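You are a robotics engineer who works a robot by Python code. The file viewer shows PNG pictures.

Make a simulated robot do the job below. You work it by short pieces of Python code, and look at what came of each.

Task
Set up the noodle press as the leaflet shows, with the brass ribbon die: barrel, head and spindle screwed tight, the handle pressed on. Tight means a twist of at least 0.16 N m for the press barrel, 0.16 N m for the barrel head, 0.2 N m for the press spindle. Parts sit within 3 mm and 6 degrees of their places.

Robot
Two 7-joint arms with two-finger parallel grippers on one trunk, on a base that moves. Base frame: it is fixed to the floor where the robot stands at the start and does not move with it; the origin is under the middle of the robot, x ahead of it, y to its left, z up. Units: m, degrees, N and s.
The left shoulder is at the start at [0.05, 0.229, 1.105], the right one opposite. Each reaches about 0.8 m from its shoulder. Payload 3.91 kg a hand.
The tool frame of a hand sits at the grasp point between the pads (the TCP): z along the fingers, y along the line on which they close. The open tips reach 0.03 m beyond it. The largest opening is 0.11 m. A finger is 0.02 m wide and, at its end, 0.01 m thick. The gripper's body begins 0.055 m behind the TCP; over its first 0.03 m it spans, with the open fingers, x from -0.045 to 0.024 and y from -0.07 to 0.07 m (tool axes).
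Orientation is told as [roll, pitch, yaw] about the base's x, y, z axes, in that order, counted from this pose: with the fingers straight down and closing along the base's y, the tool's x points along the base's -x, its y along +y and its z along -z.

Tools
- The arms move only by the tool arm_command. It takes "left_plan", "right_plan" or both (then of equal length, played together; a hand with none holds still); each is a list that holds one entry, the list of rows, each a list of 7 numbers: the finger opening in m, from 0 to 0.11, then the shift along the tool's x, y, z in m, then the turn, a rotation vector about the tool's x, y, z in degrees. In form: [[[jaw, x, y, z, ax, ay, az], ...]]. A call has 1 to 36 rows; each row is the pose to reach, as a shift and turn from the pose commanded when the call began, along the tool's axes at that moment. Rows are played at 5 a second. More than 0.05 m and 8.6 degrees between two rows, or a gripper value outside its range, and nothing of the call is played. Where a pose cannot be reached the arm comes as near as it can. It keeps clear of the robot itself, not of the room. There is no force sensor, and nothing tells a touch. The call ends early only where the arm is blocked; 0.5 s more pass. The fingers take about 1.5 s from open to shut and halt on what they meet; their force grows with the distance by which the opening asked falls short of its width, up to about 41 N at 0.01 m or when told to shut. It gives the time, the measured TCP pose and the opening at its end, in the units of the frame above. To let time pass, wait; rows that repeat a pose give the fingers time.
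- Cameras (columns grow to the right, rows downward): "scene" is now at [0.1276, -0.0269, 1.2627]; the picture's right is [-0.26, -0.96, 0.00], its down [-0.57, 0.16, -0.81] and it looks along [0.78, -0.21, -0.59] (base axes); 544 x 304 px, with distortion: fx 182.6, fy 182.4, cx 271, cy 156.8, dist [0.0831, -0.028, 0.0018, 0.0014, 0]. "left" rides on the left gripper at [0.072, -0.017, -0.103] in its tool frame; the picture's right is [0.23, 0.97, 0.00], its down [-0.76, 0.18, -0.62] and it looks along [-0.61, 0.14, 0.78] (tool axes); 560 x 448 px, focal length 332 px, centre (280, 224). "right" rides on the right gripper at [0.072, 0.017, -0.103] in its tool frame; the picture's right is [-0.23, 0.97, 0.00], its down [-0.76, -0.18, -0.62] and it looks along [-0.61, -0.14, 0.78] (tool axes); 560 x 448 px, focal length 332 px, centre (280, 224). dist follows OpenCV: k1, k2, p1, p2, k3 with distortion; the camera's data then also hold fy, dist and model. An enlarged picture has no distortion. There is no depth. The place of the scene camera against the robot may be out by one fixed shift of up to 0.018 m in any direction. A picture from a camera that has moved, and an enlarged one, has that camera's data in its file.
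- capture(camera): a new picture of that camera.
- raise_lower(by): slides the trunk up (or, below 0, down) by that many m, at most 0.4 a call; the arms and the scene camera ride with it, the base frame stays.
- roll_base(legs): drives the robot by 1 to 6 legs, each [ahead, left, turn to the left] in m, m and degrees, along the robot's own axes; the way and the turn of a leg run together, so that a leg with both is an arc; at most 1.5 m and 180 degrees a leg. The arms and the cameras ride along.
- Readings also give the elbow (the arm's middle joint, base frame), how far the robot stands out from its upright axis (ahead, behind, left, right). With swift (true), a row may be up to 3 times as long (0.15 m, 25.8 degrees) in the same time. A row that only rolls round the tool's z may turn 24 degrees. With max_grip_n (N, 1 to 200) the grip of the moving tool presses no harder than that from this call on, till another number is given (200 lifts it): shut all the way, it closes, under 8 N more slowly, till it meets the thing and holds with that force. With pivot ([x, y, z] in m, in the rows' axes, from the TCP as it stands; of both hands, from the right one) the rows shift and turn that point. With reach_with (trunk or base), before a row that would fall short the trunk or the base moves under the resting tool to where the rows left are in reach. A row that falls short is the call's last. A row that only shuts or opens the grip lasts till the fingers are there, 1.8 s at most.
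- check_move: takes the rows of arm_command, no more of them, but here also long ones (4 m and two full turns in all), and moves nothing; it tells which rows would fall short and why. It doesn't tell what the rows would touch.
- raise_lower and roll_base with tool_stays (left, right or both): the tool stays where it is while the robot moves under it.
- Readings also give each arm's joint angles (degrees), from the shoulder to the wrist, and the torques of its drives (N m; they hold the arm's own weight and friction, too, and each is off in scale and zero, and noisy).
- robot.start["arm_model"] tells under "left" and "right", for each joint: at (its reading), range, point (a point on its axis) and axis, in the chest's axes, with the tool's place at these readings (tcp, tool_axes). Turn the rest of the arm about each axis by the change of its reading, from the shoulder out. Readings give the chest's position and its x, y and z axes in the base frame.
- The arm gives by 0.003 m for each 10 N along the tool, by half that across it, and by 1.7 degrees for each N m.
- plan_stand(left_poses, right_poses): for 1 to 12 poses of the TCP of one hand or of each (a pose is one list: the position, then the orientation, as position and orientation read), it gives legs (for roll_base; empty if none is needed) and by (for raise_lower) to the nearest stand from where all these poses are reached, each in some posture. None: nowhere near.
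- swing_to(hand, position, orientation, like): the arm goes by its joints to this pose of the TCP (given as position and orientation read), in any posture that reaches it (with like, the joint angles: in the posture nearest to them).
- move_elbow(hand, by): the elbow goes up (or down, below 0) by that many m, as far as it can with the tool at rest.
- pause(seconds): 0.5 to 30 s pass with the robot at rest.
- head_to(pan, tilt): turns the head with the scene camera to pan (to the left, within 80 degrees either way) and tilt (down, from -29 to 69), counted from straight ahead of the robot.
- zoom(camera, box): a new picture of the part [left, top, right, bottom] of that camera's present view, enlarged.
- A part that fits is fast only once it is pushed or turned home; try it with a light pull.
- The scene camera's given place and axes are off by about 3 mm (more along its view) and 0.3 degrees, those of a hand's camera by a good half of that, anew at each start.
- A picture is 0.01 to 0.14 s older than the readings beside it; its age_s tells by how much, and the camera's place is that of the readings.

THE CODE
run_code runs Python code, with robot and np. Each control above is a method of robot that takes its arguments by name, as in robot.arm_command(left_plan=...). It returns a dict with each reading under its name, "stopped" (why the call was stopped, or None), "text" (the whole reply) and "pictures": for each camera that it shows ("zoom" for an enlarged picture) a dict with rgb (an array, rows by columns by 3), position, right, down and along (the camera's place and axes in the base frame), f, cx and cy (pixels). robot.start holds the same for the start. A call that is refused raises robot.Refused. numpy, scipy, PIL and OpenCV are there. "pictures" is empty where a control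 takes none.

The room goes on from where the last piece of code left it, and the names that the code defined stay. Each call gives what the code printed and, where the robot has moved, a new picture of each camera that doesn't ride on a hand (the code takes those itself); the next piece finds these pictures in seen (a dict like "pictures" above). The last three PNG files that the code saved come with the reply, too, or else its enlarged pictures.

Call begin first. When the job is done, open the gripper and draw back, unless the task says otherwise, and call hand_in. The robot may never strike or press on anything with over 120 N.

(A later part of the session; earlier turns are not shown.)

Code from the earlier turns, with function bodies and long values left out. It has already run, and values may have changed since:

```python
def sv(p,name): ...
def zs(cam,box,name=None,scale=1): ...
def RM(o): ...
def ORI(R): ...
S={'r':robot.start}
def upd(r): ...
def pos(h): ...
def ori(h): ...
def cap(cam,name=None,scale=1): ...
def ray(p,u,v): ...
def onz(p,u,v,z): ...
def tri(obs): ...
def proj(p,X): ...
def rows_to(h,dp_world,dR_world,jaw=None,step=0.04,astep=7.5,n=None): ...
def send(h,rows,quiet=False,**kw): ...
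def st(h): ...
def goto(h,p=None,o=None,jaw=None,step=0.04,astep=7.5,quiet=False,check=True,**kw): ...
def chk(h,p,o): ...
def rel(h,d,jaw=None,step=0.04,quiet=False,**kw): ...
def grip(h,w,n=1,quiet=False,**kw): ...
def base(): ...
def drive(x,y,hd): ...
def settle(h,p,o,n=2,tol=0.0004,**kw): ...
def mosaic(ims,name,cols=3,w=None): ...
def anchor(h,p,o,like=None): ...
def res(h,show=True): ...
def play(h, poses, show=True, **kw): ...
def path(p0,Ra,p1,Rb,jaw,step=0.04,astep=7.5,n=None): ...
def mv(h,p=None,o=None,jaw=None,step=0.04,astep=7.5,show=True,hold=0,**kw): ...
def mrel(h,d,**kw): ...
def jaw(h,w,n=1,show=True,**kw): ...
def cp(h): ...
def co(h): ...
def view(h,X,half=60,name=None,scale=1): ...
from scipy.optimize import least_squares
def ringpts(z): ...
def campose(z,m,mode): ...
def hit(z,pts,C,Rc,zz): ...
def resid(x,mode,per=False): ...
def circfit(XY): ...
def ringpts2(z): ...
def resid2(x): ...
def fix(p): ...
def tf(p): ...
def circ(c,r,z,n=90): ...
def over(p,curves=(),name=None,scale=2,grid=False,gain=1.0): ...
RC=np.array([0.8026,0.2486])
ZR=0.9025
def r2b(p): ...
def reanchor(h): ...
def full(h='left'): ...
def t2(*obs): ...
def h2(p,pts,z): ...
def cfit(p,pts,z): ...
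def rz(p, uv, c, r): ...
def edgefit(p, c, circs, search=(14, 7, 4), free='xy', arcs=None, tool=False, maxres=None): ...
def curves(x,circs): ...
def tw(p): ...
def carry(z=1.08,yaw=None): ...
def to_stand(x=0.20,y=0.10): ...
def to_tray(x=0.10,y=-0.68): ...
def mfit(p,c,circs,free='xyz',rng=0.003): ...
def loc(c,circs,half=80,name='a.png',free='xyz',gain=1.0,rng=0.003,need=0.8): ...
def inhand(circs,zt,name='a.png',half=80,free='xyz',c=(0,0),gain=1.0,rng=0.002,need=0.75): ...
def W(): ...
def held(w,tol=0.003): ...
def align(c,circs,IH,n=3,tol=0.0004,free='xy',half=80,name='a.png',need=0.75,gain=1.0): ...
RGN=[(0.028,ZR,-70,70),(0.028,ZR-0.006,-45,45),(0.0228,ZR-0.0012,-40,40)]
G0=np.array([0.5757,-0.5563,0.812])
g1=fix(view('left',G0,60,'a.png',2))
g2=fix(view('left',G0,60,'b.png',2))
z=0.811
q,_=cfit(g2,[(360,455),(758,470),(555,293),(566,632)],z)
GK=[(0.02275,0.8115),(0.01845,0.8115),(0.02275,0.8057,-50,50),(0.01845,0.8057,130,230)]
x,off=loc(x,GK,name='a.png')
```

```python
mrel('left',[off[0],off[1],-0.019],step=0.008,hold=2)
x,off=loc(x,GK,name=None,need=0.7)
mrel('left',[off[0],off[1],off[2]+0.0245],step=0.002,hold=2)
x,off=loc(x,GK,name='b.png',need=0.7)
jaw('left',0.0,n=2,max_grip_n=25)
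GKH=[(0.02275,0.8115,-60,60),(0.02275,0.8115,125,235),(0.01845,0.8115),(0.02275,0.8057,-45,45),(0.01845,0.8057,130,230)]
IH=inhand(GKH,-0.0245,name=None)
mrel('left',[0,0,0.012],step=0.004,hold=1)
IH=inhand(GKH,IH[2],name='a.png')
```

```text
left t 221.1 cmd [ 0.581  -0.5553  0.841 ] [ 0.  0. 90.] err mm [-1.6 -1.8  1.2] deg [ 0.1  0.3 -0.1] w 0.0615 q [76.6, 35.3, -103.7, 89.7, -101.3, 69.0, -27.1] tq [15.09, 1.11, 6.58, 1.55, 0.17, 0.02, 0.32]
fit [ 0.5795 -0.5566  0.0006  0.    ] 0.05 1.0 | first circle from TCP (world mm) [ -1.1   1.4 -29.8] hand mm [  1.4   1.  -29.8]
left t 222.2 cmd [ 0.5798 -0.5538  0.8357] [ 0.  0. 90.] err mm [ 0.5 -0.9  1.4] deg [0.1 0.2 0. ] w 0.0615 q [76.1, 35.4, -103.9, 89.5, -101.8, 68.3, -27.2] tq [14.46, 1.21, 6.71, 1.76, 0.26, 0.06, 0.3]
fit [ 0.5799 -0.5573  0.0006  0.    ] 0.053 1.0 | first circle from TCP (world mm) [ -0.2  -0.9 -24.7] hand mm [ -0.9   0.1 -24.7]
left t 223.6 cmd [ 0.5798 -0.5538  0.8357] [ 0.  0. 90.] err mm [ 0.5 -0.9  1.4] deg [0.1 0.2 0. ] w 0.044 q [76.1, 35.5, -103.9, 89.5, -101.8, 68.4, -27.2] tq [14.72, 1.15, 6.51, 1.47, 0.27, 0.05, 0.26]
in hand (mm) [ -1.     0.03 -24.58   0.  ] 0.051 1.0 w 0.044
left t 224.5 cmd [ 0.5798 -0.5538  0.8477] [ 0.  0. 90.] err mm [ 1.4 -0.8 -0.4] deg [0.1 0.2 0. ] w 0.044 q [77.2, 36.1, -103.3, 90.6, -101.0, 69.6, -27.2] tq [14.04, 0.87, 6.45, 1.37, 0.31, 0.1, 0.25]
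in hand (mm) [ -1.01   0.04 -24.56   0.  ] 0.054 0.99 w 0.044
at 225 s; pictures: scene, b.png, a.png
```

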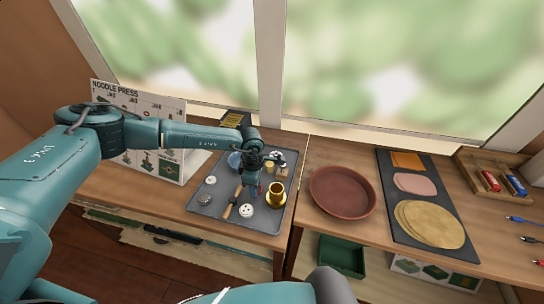

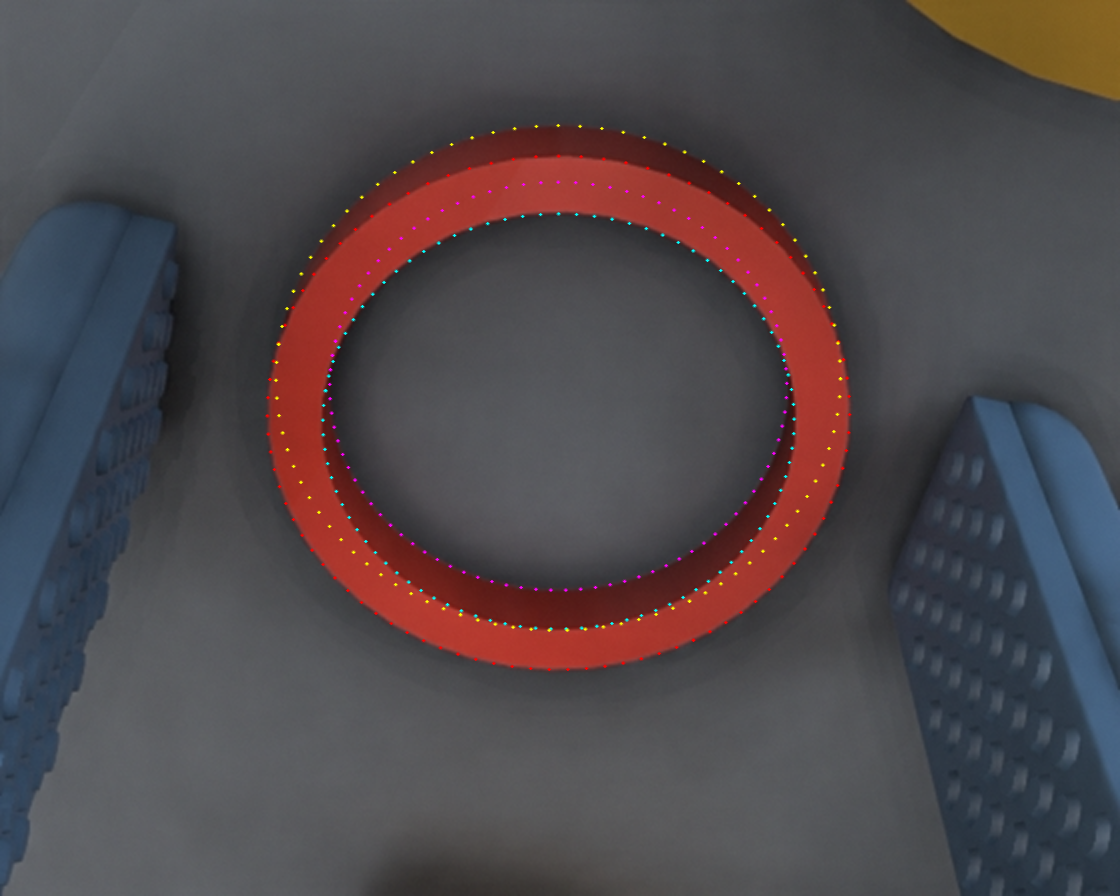

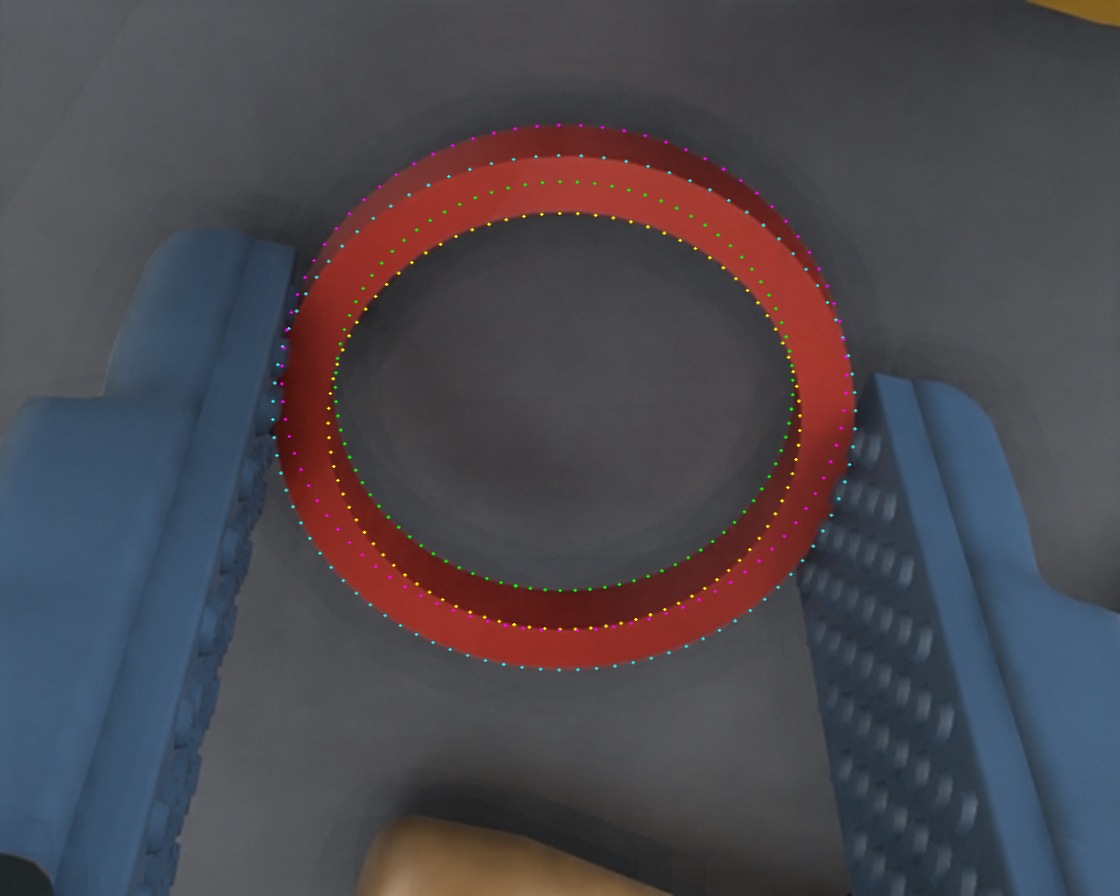

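```python
def carry(z=0.99,yaw=None,step=0.015):
    if cp('left')[2]<z: mv('left',[*cp('left')[:2],z],step=step,show=False)
    mv('left',r2b([0.39,0.20,z]),None if yaw is None else [0,0,yaw],step=step,astep=5,show=False)
def to_stand(x=0.198,y=0.10):
    drive(x-0.022,y,-5.1); drive(x,y,base()[2]); reanchor('left'); upd(robot.head_to(pan=15,tilt=40)); print('chest',S['r']['chest position'])
def to_tray(x=0.10,y=-0.68):
    b=base(); drive(b[0]-0.02,b[1],-5.1); drive(x-0.015,y,-5.1); drive(x,y,base()[2]); reanchor('left'); upd(robot.head_to(pan=15,tilt=45)); print('chest',S['r']['chest position'])
carry(0.98); held(0.044); to_stand(); held(0.044)
IH=inhand(GKH,IH[2],name=None)
mv('left',[*RC,0.98],[0,0,90],step=0.015,hold=2); held(0.044)
IH=inhand(GKH,IH[2],name=None,need=0.6)
x,off=loc(RC,RGN[:2],name='a.png',free='xy')
```

```text
base [ 0.1778  0.0892 -5.2   ] None t 235.5 out [0.45, 0.295, 0.526, 0.583]
base [ 0.1934  0.1006 -5.8   ] None t 236.6 out [0.45, 0.295, 0.527, 0.582]
left t 237.4 cmd [0.6059 0.2625 0.9807] [ 0.   0.  89.6] err mm [-0.3 -0.1  0.4] deg [0.  0.2 0. ] w 0.044 q [89.2, 53.0, -96.9, 118.7, -93.8, 83.7, -19.0] tq [11.61, 0.67, 6.18, 0.88, 0.16, -0.07, 0.25]
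chest [0.197, 0.1005, 1.212]
in hand (mm) [ -1.03  -0.   -24.52   0.  ] 0.103 0.93 w 0.044
left t 241.7 cmd [0.8026 0.2486 0.98  ] [ 0.  0. 90.] err mm [-1.6 -1.4 -0.7] deg [-0.1  0.1  0.1] w 0.044 q [87.3, 28.7, -93.2, 63.6, -90.1, 85.0, -49.4] tq [17.3, 0.88, 6.1, 1.01, 0.23, -0.07, 0.32]
in hand (mm) [ -1.01   0.06 -24.63   0.  ] 0.073 0.94 w 0.044
fit [0.803  0.2487 0.     0.    ] 0.03 1.0 | first circle from TCP (world mm) [  1.1   1.7 -77.8] hand mm [  1.5  -1.2 -77.8]
at 242 s; pictures: scene, a.png
```

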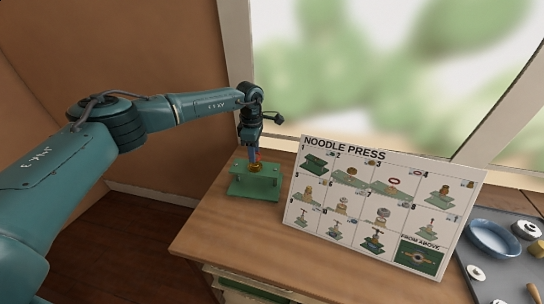

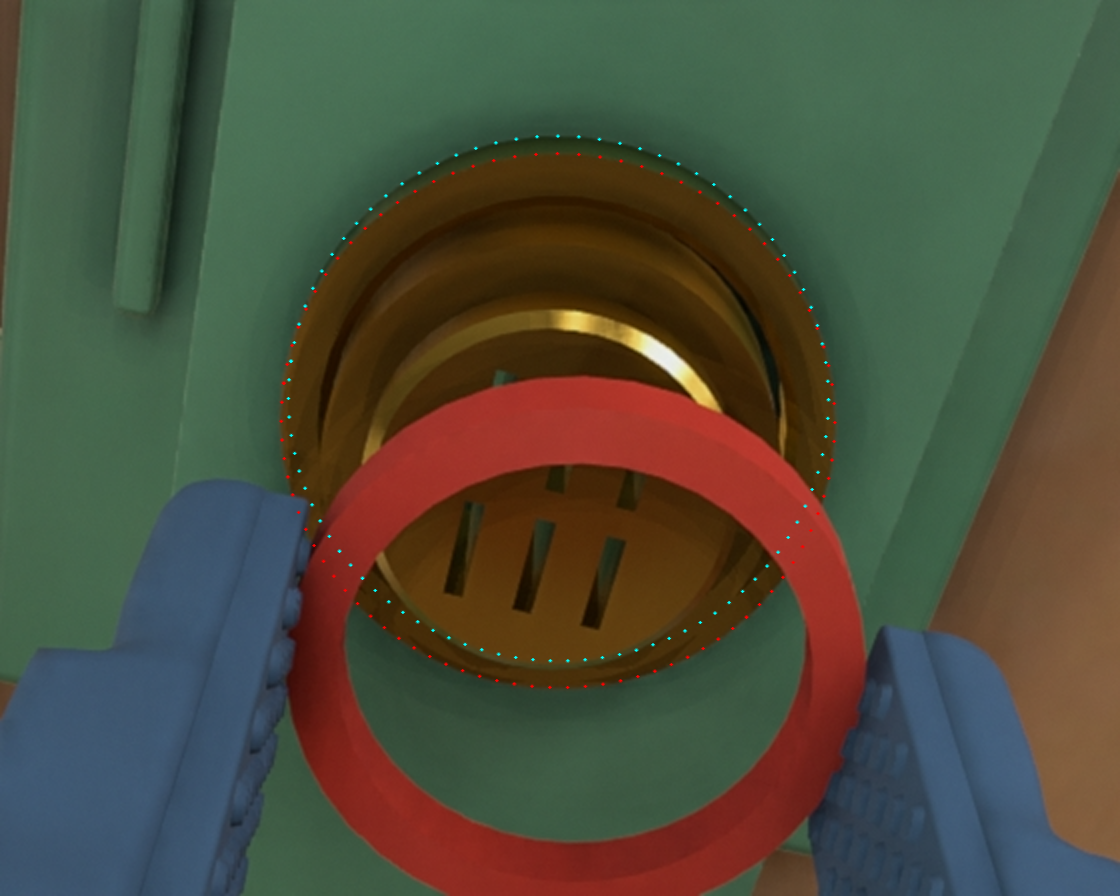

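```python
tgt=IH+np.array([-0.0002,0.0007,0])
mrel('left',[0.0018,0.0025,0],show=False); mv('left',[*cp('left')[:2],0.950],step=0.008,hold=2)
x,d=align(RC,RGN[:2],tgt,half=90,need=0.7,n=4,tol=0.00035)
```

```text
left t 243.5 cmd [0.8044 0.2511 0.95  ] [ 0.  0. 90.] err mm [ 0.5  2.  -0.6] deg [-0.1  0.1  0.1] w 0.044 q [84.4, 27.9, -93.9, 61.2, -91.2, 82.0, -50.9] tq [17.25, 0.46, 6.0, 1.03, 0.28, 0.05, 0.31]
fit [0.8026 0.2484 0.     0.    ] 0.04 1.0 | first circle from TCP (world mm) [ -2.1  -1.9 -47.1] hand mm [ -1.9   2.1 -47.1]
  miss mm [ -1.3  -0.7 -22.4]
fit [0.802  0.2491 0.     0.    ] 0.042 1.0 | first circle from TCP (world mm) [ -0.7  -0.1 -47.1] hand mm [ -0.2   0.7 -47.1]
  miss mm [  0.    1.1 -22.5]
fit [0.804  0.2482 0.     0.    ] 0.038 1.0 | first circle from TCP (world mm) [ -1.6  -1.5 -47.1] hand mm [ -1.5   1.6 -47.1]
  miss mm [ -0.8  -0.3 -22.5]
fit [0.8028 0.248  0.     0.    ] 0.042 1.0 | first circle from TCP (world mm) [ -0.5  -1.3 -47.4] hand mm [ -1.4   0.5 -47.4]
  miss mm [  0.2  -0.1 -22.8]
at 245 s; pictures: scene, a.png
```

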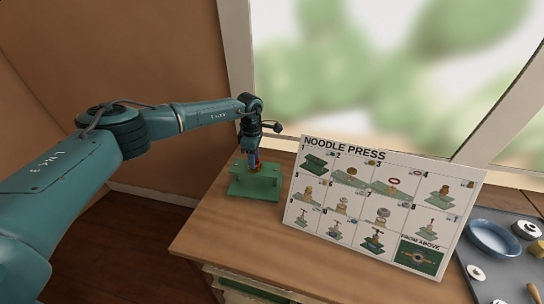

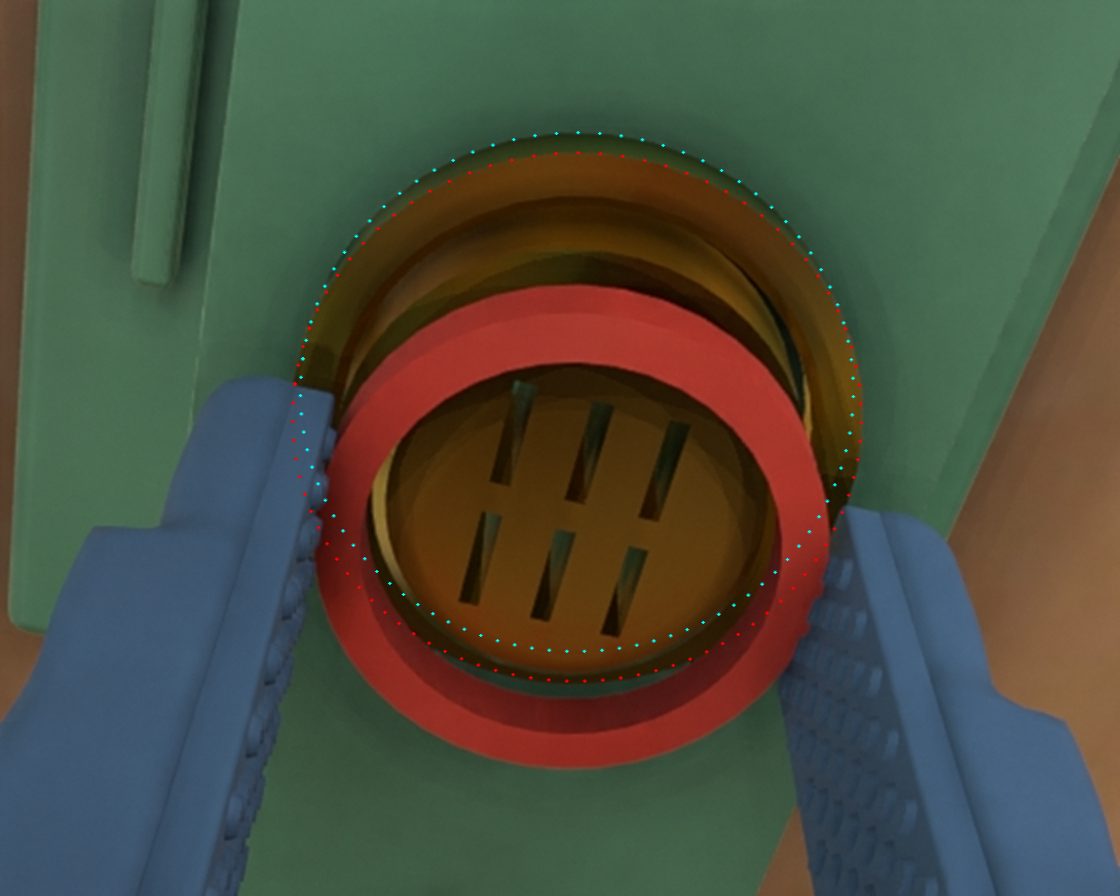

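```python
mrel('left',[0,0,-0.006],step=0.0015,hold=1)
IH2=inhand(GKH,IH[2],name=None,need=0.5)
x,d=align(RC,RGN[:2],tgt,half=90,need=0.7,n=1,name='a.png')
assert abs(IH2[2]-IH[2])<0.0008
mrel('left',[0,0,-0.003],step=0.001,hold=1)
IH2=inhand(GKH,IH[2],name=None,need=0.5)
x,d=align(RC,RGN[:2],tgt,half=90,need=0.7,n=1,name='b.png')
```

```text
left t 246.2 cmd [0.8023 0.2512 0.944 ] [ 0.  0. 90.] err mm [-0.3 -0.1 -0.1] deg [ 0.  -0.1  0.1] w 0.044 q [84.0, 28.2, -94.1, 61.9, -91.5, 81.4, -50.3] tq [16.86, 0.99, 6.11, 1.29, 0.27, 0.12, 0.28]
in hand (mm) [ -1.06   0.02 -24.47   0.  ] 0.072 0.86 w 0.044
fit [0.8017 0.2479 0.     0.    ] 0.027 1.0 | first circle from TCP (world mm) [  0.1  -0.9 -41.2] hand mm [ -0.9  -0.1 -41.2]
  miss mm [  0.8   0.3 -16.6]
left t 247.1 cmd [0.8023 0.2512 0.941 ] [ 0.  0. 90.] err mm [1.9 0.7 1.5] deg [0.2 0.  0.1] w 0.044 q [83.7, 27.8, -94.1, 61.1, -91.5, 81.3, -50.8] tq [15.1, -0.08, 5.76, 0.66, 0.37, -0.2, 0.34]
in hand (mm) [ -0.99   0.04 -24.6    0.  ] 0.052 0.92 w 0.044
fit [0.8018 0.2484 0.     0.    ] 0.038 1.0 | first circle from TCP (world mm) [ -0.6  -1.  -40.3] hand mm [ -1.1   0.6 -40.3]
  miss mm [  0.2   0.2 -15.7]
at 247 s; pictures: scene, a.png, b.png
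```

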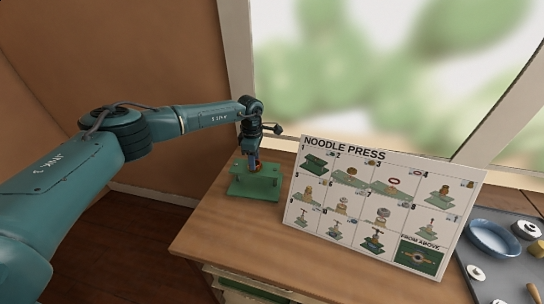

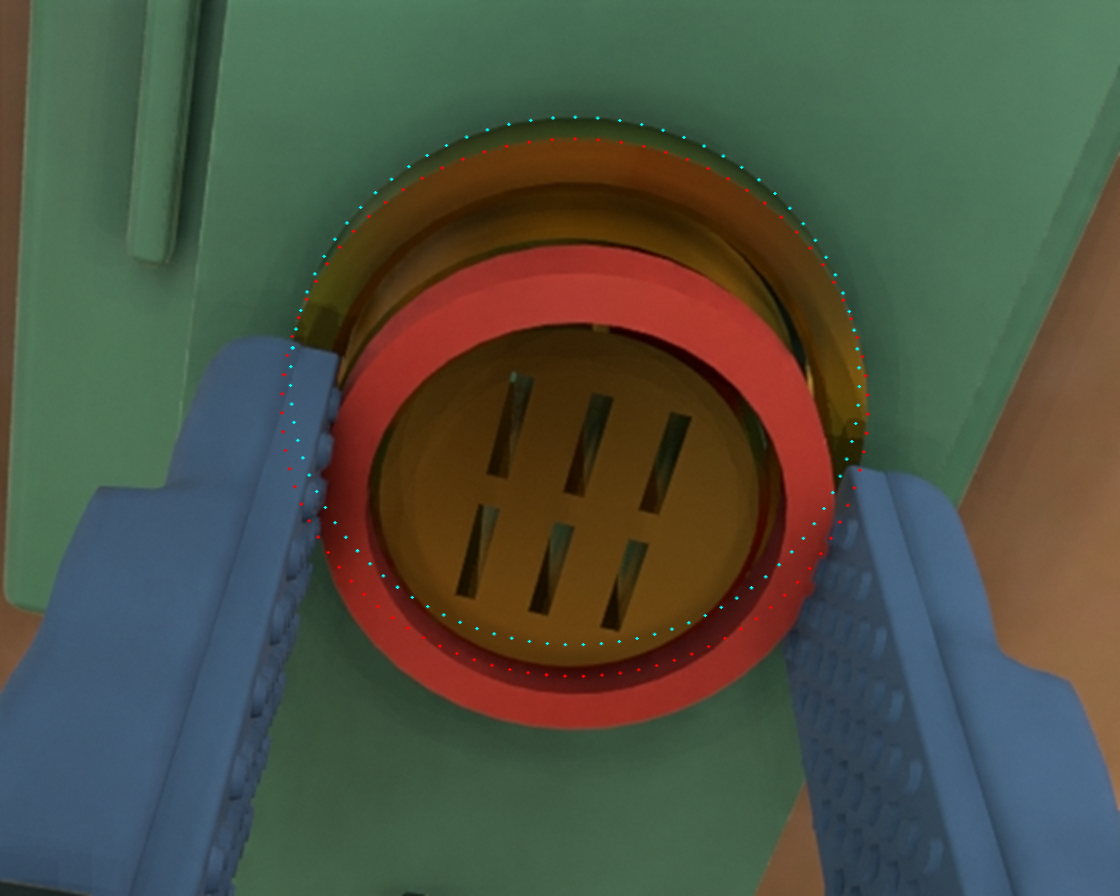

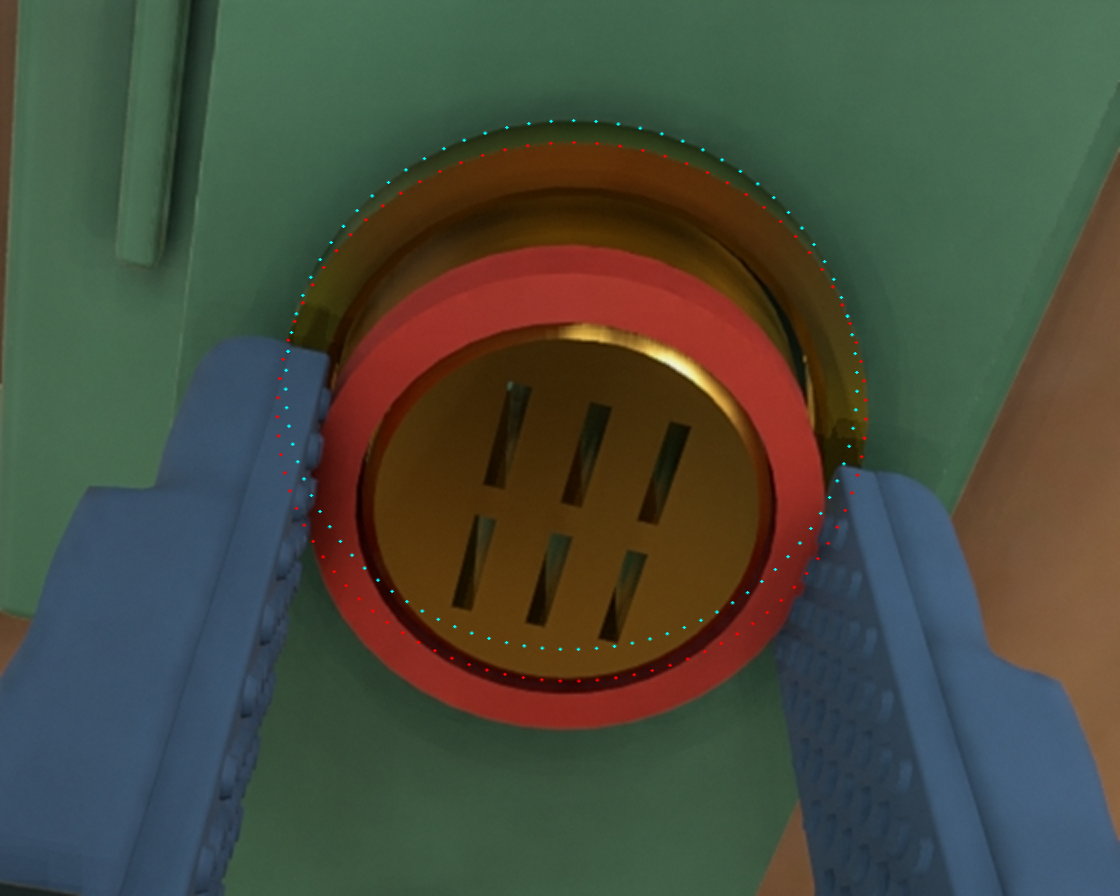

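```python
jaw('left',0.06); mrel('left',[0,0,0.035],step=0.015,show=False)
mv('left',[0.74,0.25,0.975],[0,-25,0],hold=2)
z=fix(view('left',[*RC,0.908],60))
xr,e,fr=mfit(z,RC,[(0.028,ZR,-95,95),(0.028,ZR-0.006,-60,60)],'xyz'); print(xr,e,fr)
GS=[(0.02275,0.9163),(0.02275,0.9105,-70,70)]
xd,e,fr=mfit(z,RC,GS,'xyz'); print(xd,e,fr,'top above ring top',0.9163+xd[2]-ZR-xr[2])
over(z,curves(xr,[(0.028,ZR),(0.028,ZR-0.006)])+curves(xd,GS),'a.png');
```

```text
left t 247.9 cmd [0.8023 0.2512 0.941 ] [ 0.  0. 90.] err mm [ 0.6  0.3 -0.7] deg [0.2 0.  0.1] w 0.0601 q [83.6, 27.8, -94.1, 61.2, -91.6, 81.1, -50.7] tq [17.31, 1.05, 6.1, 0.86, 0.17, 0.04, 0.29]
left t 252.0 cmd [0.74  0.25  0.975] [ -0. -25.  -0.] err mm [ 0.5  0.4 -1. ] deg [ 0.2 -0.  -0. ] w 0.0601 q [91.4, 45.4, -104.4, 104.9, -117.1, 67.9, -107.2] tq [14.12, -0.06, 6.88, 0.57, -0.03, -0.02, 0.23]
[0.8026 0.2492 0.0004 0.    ] 0.022 0.98
[0.8021 0.2498 0.0012 0.    ] 0.031 0.95 top above ring top 0.01458654411009177
at 252 s; pictures: scene, a.png
```

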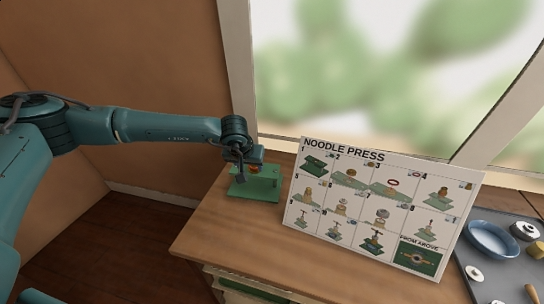

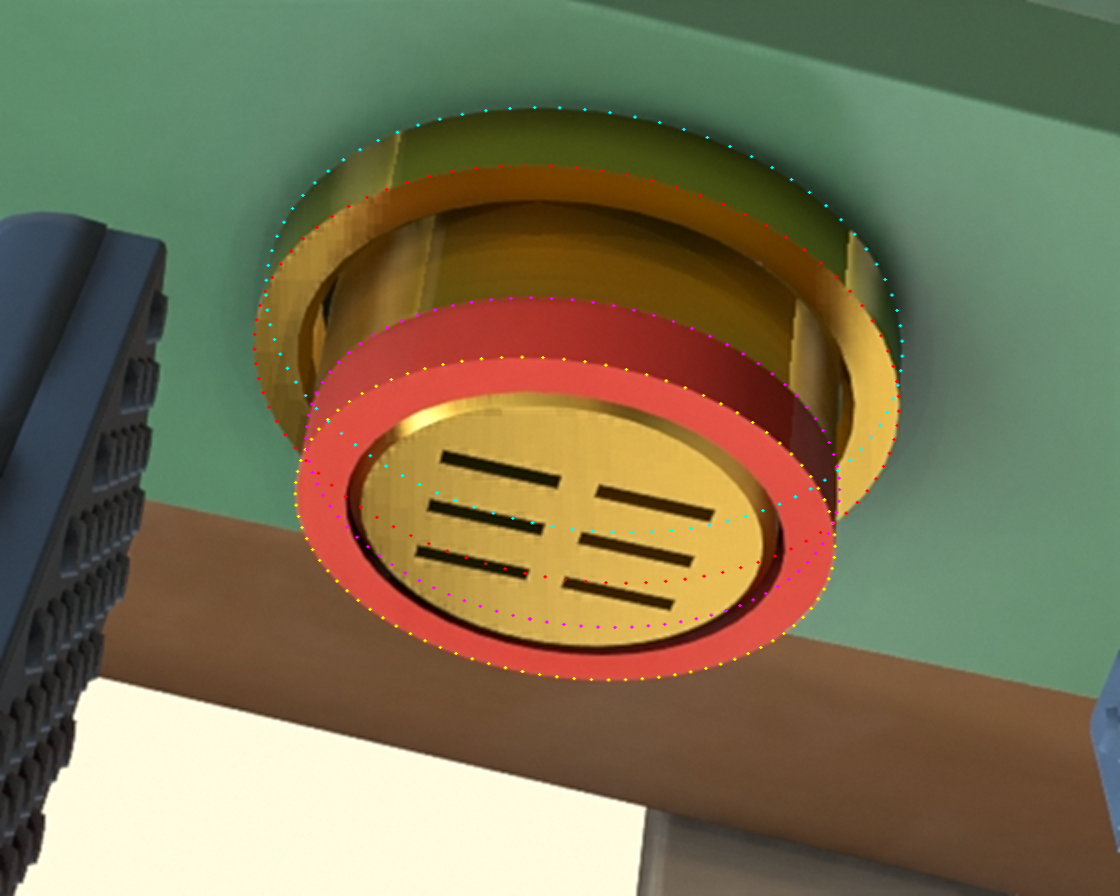

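```python
mv('left',[0.72,0.25,1.01],[0,0,0],show=False); carry(1.01,step=0.04); to_tray()
B0=np.array([0.555,-0.629,0.85])
mv('left',[0.56,-0.629,1.02],[0,0,0],jaw=0.11,hold=2); b1=fix(view('left',B0,85,'a.png',2))
mv('left',[0.46,-0.62,0.94],[0,-15,0],hold=2); b2=fix(view('left',B0,100,'b.png',2))
mv('left',[0.56,-0.629,1.0],[0,0,0],show=False)
mv('left',[0.555,-0.60,0.98],[0,0,90],hold=2); b3=fix(view('left',B0,100,'c.png',2))
```

```text
base [ 0.1768  0.0992 -5.6   ] None t 255.6 out [0.433, 0.295, 0.527, 0.584]
base [ 0.0875 -0.672  -5.5   ] None t 262.6 out [0.433, 0.295, 0.527, 0.584]
base [ 0.1018 -0.6836 -5.4   ] None t 263.2 out [0.435, 0.295, 0.526, 0.585]
left t 264.0 cmd [ 0.509  -0.5207  1.0127] [0.  0.  0.3] err mm [-1.6  0.4  0.1] deg [-0.2 -0.2 -0. ] w 0.0601 q [95.0, 52.9, -97.5, 120.0, -89.2, 85.3, -107.6] tq [11.4, 0.56, 6.29, 0.27, 0.36, 0.16, 0.2]
chest [0.1038, -0.6805, 1.2098]
left t 266.4 cmd [ 0.56  -0.629  1.02 ] [0. 0. 0.] err mm [ 1.  -0.9 -0.5] deg [-0.1  0.1  0.3] w 0.1099 q [93.5, 30.0, -94.9, 99.6, -87.5, 86.3, -105.0] tq [14.87, 0.82, 6.52, 0.93, 0.24, 0.01, 0.26]
left t 267.7 cmd [ 0.46 -0.62  0.94] [ -0. -15.  -0.] err mm [-0.8 -1.   1.1] deg [-0.2  0.1 -0.2] w 0.1099 q [89.2, 32.6, -107.0, 129.3, -116.5, 80.7, -73.8] tq [10.85, 1.01, 5.94, 1.35, 0.1, 0.05, 0.19]
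left t 272.9 cmd [ 0.555 -0.6    0.98 ] [ 0.  0. 90.] err mm [ 0.6  0.7 -0.6] deg [-0.1 -0.1  0.1] w 0.1099 q [93.9, 35.1, -100.3, 103.9, -88.8, 81.4, -16.3] tq [14.54, 1.0, 6.91, 0.65, 0.26, 0.11, 0.18]
at 273 s; pictures: scene, a.png, b.png, c.png
```

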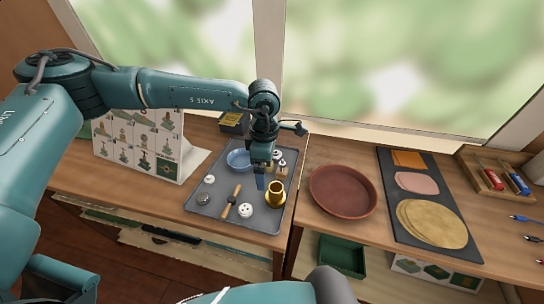

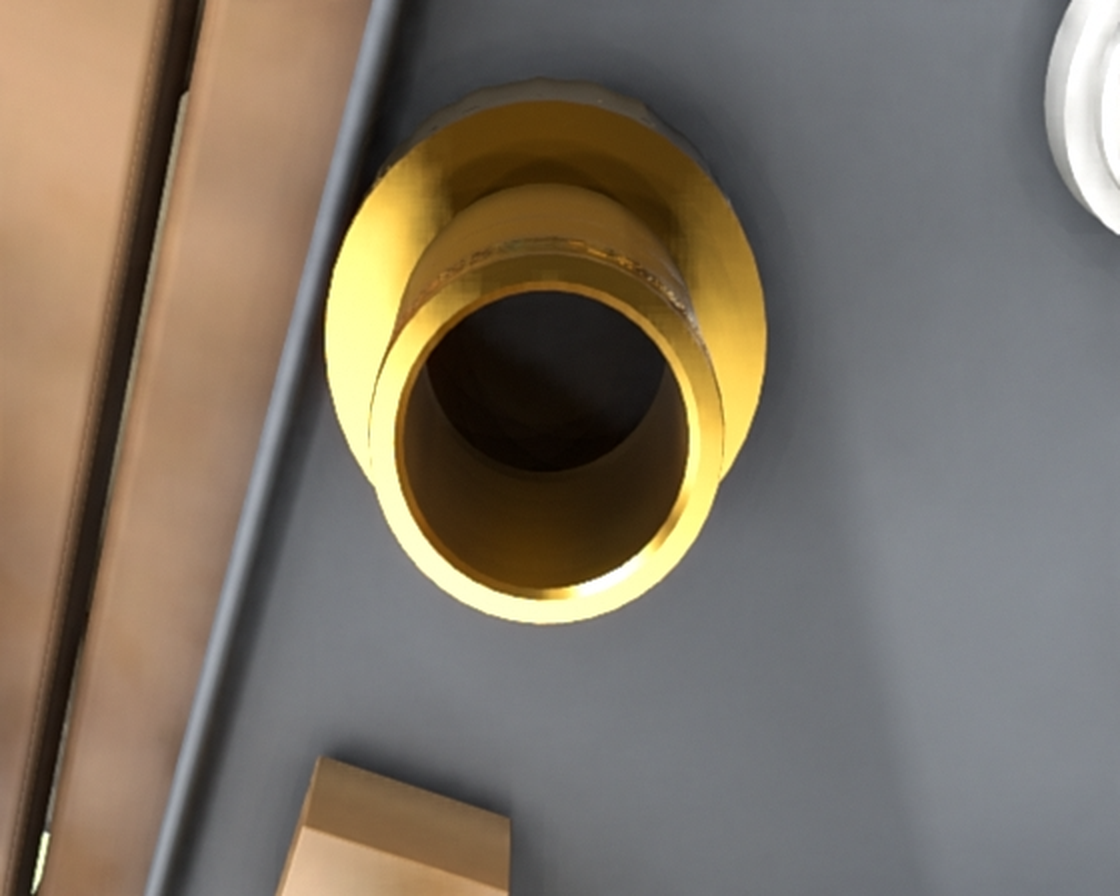

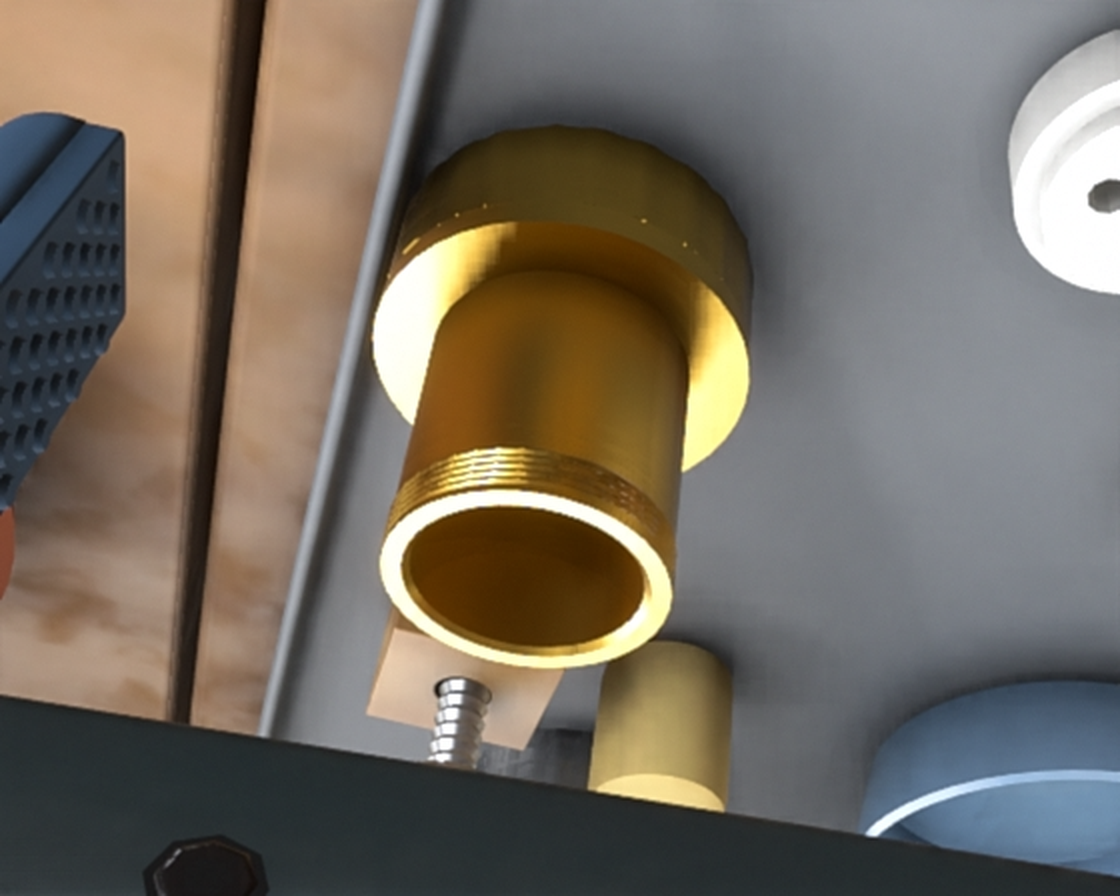

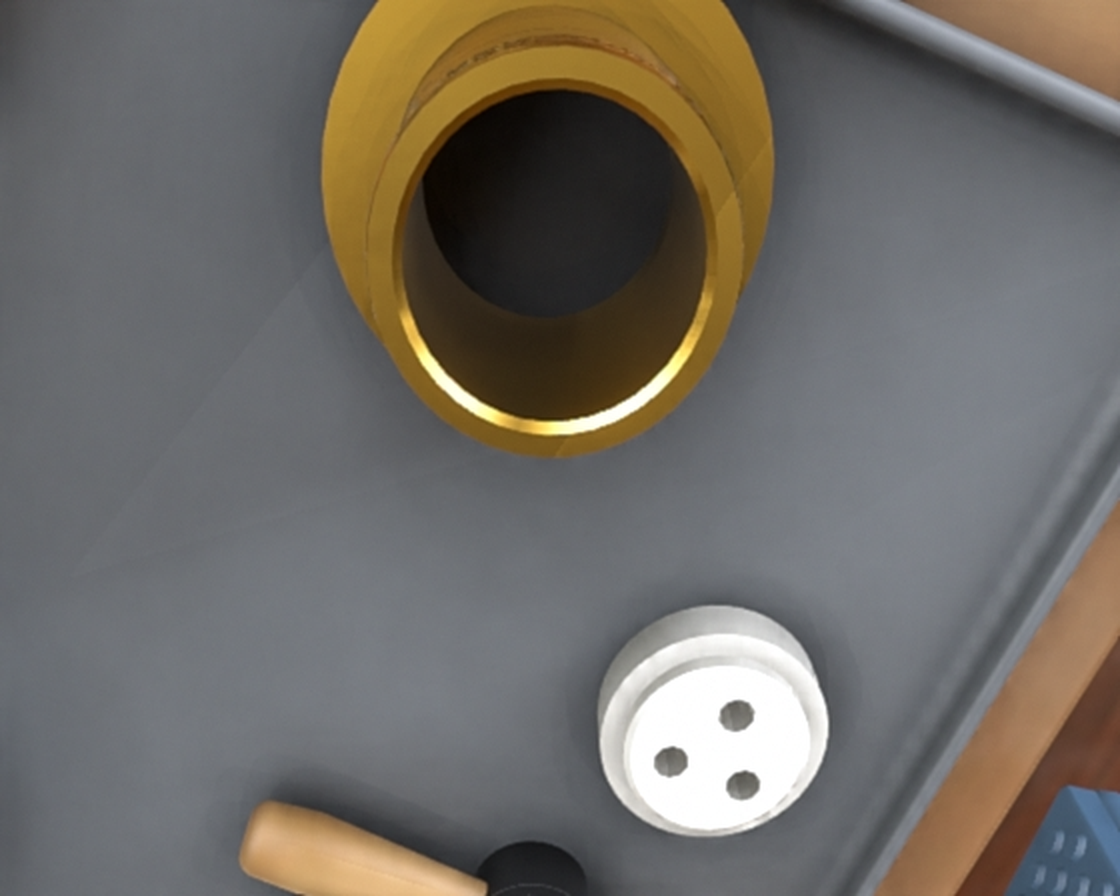

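```python
def multi(views,z0,r0=0.02,c0=None):
    # views: list of (pic, pts 2x): one horizontal circle
    if c0 is None: c0=h2(views[0][0],views[0][1],z0).mean(0)[:2]
    def f(x): return np.concatenate([(np.linalg.norm(h2(p,pts,x[2])[:,:2]-x[:2],axis=1)-x[3])*1000 for p,pts in views])
    s=least_squares(f,[c0[0],c0[1],z0,r0],x_scale=0.001); return s.x.round(4),round(float(np.std(s.fun)),2)
top,e=multi([(b1,[(371,440),(722,440),(546,254),(545,624)]),(b2,[(381,570),(671,600),(520,491),(535,667)]),(b3,[(367,255),(743,245),(553,45),(558,458)])],0.886); print('top outer',top,e)
print('top inner',multi([(b1,[(394,440),(698,440),(546,281),(545,599)]),(b3,[(392,255),(718,245),(553,78),(556,434)])],0.886))
print('bore',multi([(b1,[(403,440),(689,440),(546,291),(545,588)]),(b3,[(401,255),(708,245),(553,90),(556,420)])],0.885))
sk,e=multi([(b1,[(325,330),(766,330),(546,100),(720,482)]),(b2,[(372,335),(749,375),(555,221),(700,460)]),(b3,[(322,170),(774,165),(380,342)])],0.83,0.035); print('skirt',sk,e)
print('skirt bottom',rz(b2,(560,125),top,sk[3]),'skirt top',rz(b2,(555,221),top,sk[3]),'tube foot',rz(b2,(550,271),top,top[3]),'thread',rz(b2,(525,448),top,top[3]))
print('bore bottom',rz(b1,(546,471),top,0.019),rz(b3,(553,317),top,0.019))
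```

```text
top outer [ 0.5569 -0.6313  0.8794  0.0236] 0.48
top inner (array([ 0.5571, -0.6309,  0.8755,  0.0207]), 0.37)
bore (array([ 0.5572, -0.6309,  0.8743,  0.0194]), 0.34)
skirt [ 0.5574 -0.6314  0.8297  0.0343] 0.4
skirt bottom [0.805, 0.716] skirt top [0.8306, 0.7504] tube foot [0.8306, 0.7794] thread [0.8709, 0.83]
bore bottom [0.9493, 0.8215] [0.979, 0.8248]
at 273 s; pictures: none, as the robot has not moved
```

```python
for q in (b1,b2,b3):
    print(edgefit(q,[0.557,-0.631],[(0.0236,0.879)],free='xyr'),edgefit(q,[0.557,-0.631],[(0.0343,0.8305,-100,100)],free='xyr'))
mv('left',[0.557,-0.631,0.98],[0,0,0],jaw=0.075,show=False)
mv('left',[0.557,-0.631,0.92],step=0.02,hold=2)
z=fix(view('left',[0.557,-0.631,0.86],100))
for zz in (0.877,0.879,0.881): print(zz,edgefit(z,[0.557,-0.631],[(0.0236,zz,40,320)],free='xyr'))
print(edgefit(z,[0.557,-0.631],[(0.0343,0.8305,-100,100)],free='xyr'),z['toolP'])
over(z,[circ([0.557,-0.631],0.0236,0.879),circ([0.557,-0.631],0.0343,0.8305)],'a.png');
```

```text
(array([ 0.5562, -0.6314,  0.    , -0.0001]), 0.078, 0.71) (array([ 0.5562, -0.6315,  0.    , -0.0002]), 0.043, 0.99)
(array([ 0.5578, -0.6311,  0.    ,  0.0002]), 0.028, 1.0) (array([ 0.5571, -0.6313,  0.    , -0.0001]), 0.066, 1.0)
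(array([ 0.5575, -0.6328,  0.    , -0.0015]), 0.226, 0.49) (array([ 0.5577, -0.6313,  0.    , -0.0002]), 0.007, 1.0)
left t 276.7 cmd [ 0.557 -0.631  0.92 ] [0. 0. 0.] err mm [-0.4  0.1 -0.1] deg [0.1 0.  0.2] w 0.0749 q [87.7, 28.2, -103.2, 97.9, -93.9, 76.4, -104.1] tq [15.4, 0.34, 7.15, 0.65, 0.22, 0.08, 0.29]
0.877 (array([ 0.5583, -0.6311,  0.    ,  0.0005]), 0.017, 0.97)
0.879 (array([ 0.5573, -0.6314,  0.    ,  0.0001]), 0.013, 0.97)
0.881 (array([ 0.5563, -0.6316,  0.    , -0.0002]), 0.012, 0.97)
(array([ 0.5572, -0.6315,  0.    , -0.0001]), 0.012, 0.99) [ 0.5572 -0.6325  0.9196]
at 277 s; pictures: scene, a.png
```

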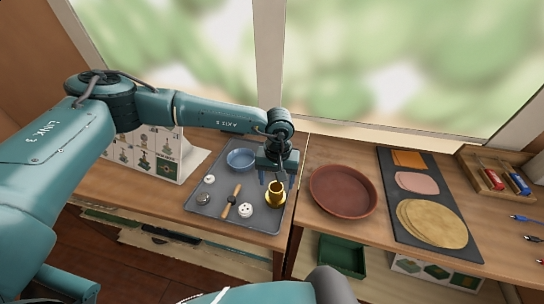

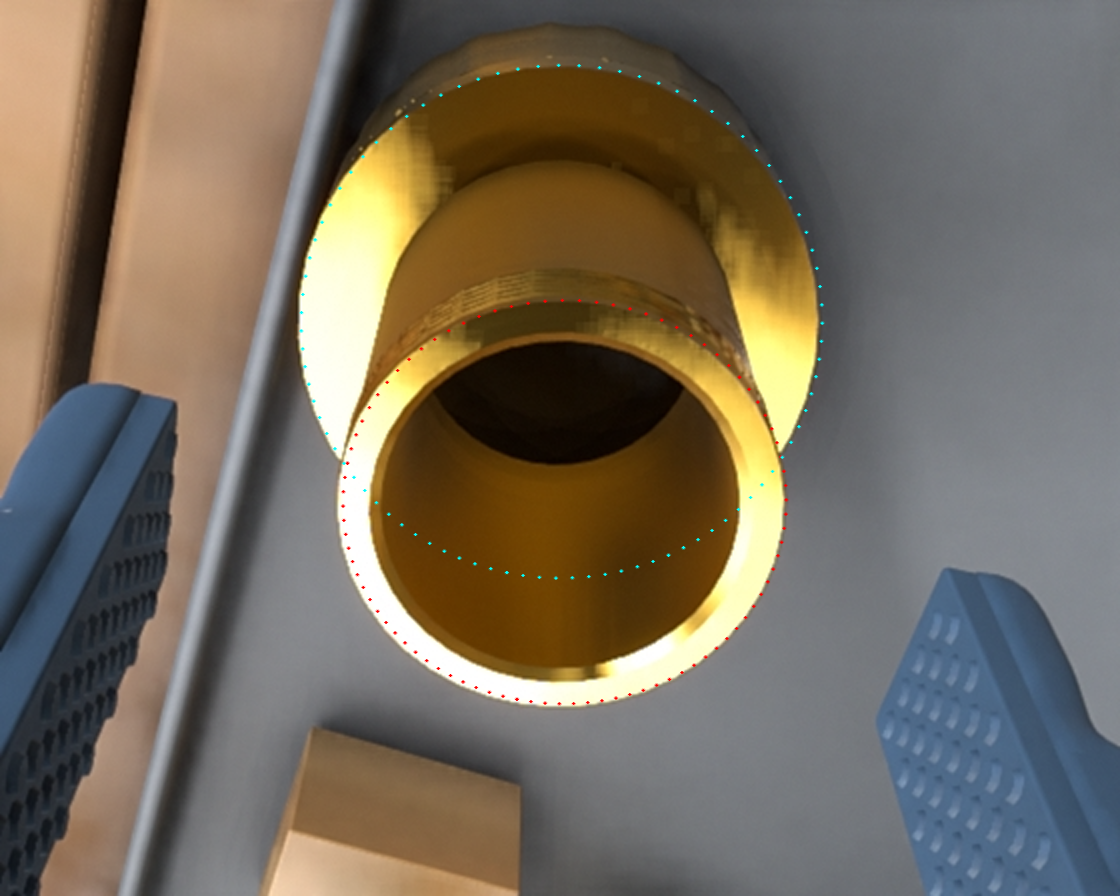

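```python
BR=[(0.0237,0.8792,-125,125),(0.0342,0.8305,-70,70)]
mrel('left',[0.0,0.001,0],show=False); mv('left',[*cp('left')[:2],0.870],step=0.012,hold=2)
x,d=align([0.5572,-0.6314],BR,np.zeros(3),free='xyz',half=115,n=3,tol=0.0005,name='b.png',need=0.7)
jaw('left',0.0,n=2,max_grip_n=41)
BRH=[(0.0237,0.8792,-70,70),(0.0342,0.8305,-60,60),(0.0203,0.8792,-130,130)]
IH=inhand(BRH,d[2],half=115,name=None,need=0.5)
mrel('left',[0,0,0.012],step=0.004,hold=1)
IH=inhand(BRH,IH[2],half=115,name='a.png',need=0.5)
```

```text
left t 278.8 cmd [ 0.557 -0.63   0.87 ] [0. 0. 0.] err mm [-0.6 -1.2 -0.3] deg [-0.  -0.   0.2] w 0.0749 q [82.6, 26.7, -105.7, 94.7, -98.5, 71.8, -104.3] tq [14.8, 0.88, 6.64, 1.5, 0.24, 0.06, 0.26]
fit [ 0.5576 -0.6317  0.0003  0.    ] 0.024 0.94 | first circle from TCP (world mm) [ 1.3  1.2 10.4] hand mm [ 1.3  1.2 10.4]
  miss mm [ 1.3  1.2 10.4]
fit [ 0.5575 -0.6312  0.0004  0.    ] 0.03 0.97 | first circle from TCP (world mm) [-0.6 -0.4 10.4] hand mm [-0.6 -0.4 10.4]
  miss mm [-0.6 -0.4 10.4]
fit [ 0.5574 -0.6312  0.0003  0.    ] 0.031 0.97 | first circle from TCP (world mm) [-0.6 -0.2 10.3] hand mm [-0.6 -0.2 10.3]
  miss mm [-0.6 -0.2 10.3]
left t 281.0 cmd [ 0.5576 -0.6292  0.87  ] [0. 0. 0.] err mm [-0.9 -0.5 -0.1] deg [0.1 0.1 0.2] w 0.0463 q [82.6, 26.8, -105.6, 94.4, -98.4, 71.8, -104.7] tq [14.69, 0.37, 6.13, 1.74, 0.16, 0.24, 0.32]
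in hand (mm) [-0.97  0.27 11.03  0.  ] 0.11 0.71 w 0.0463
left t 282.0 cmd [ 0.5576 -0.6292  0.882 ] [0. 0. 0.] err mm [0.2 1.  0.7] deg [0.1 0.1 0.2] w 0.0463 q [83.8, 27.6, -104.9, 95.8, -97.5, 73.0, -104.5] tq [16.8, 0.9, 7.53, 1.07, 0.34, 0.12, 0.18]
in hand (mm) [-1.36  0.22 11.2   0.  ] 0.05 0.67 w 0.0463
at 282 s; pictures: scene, b.png, a.png
```

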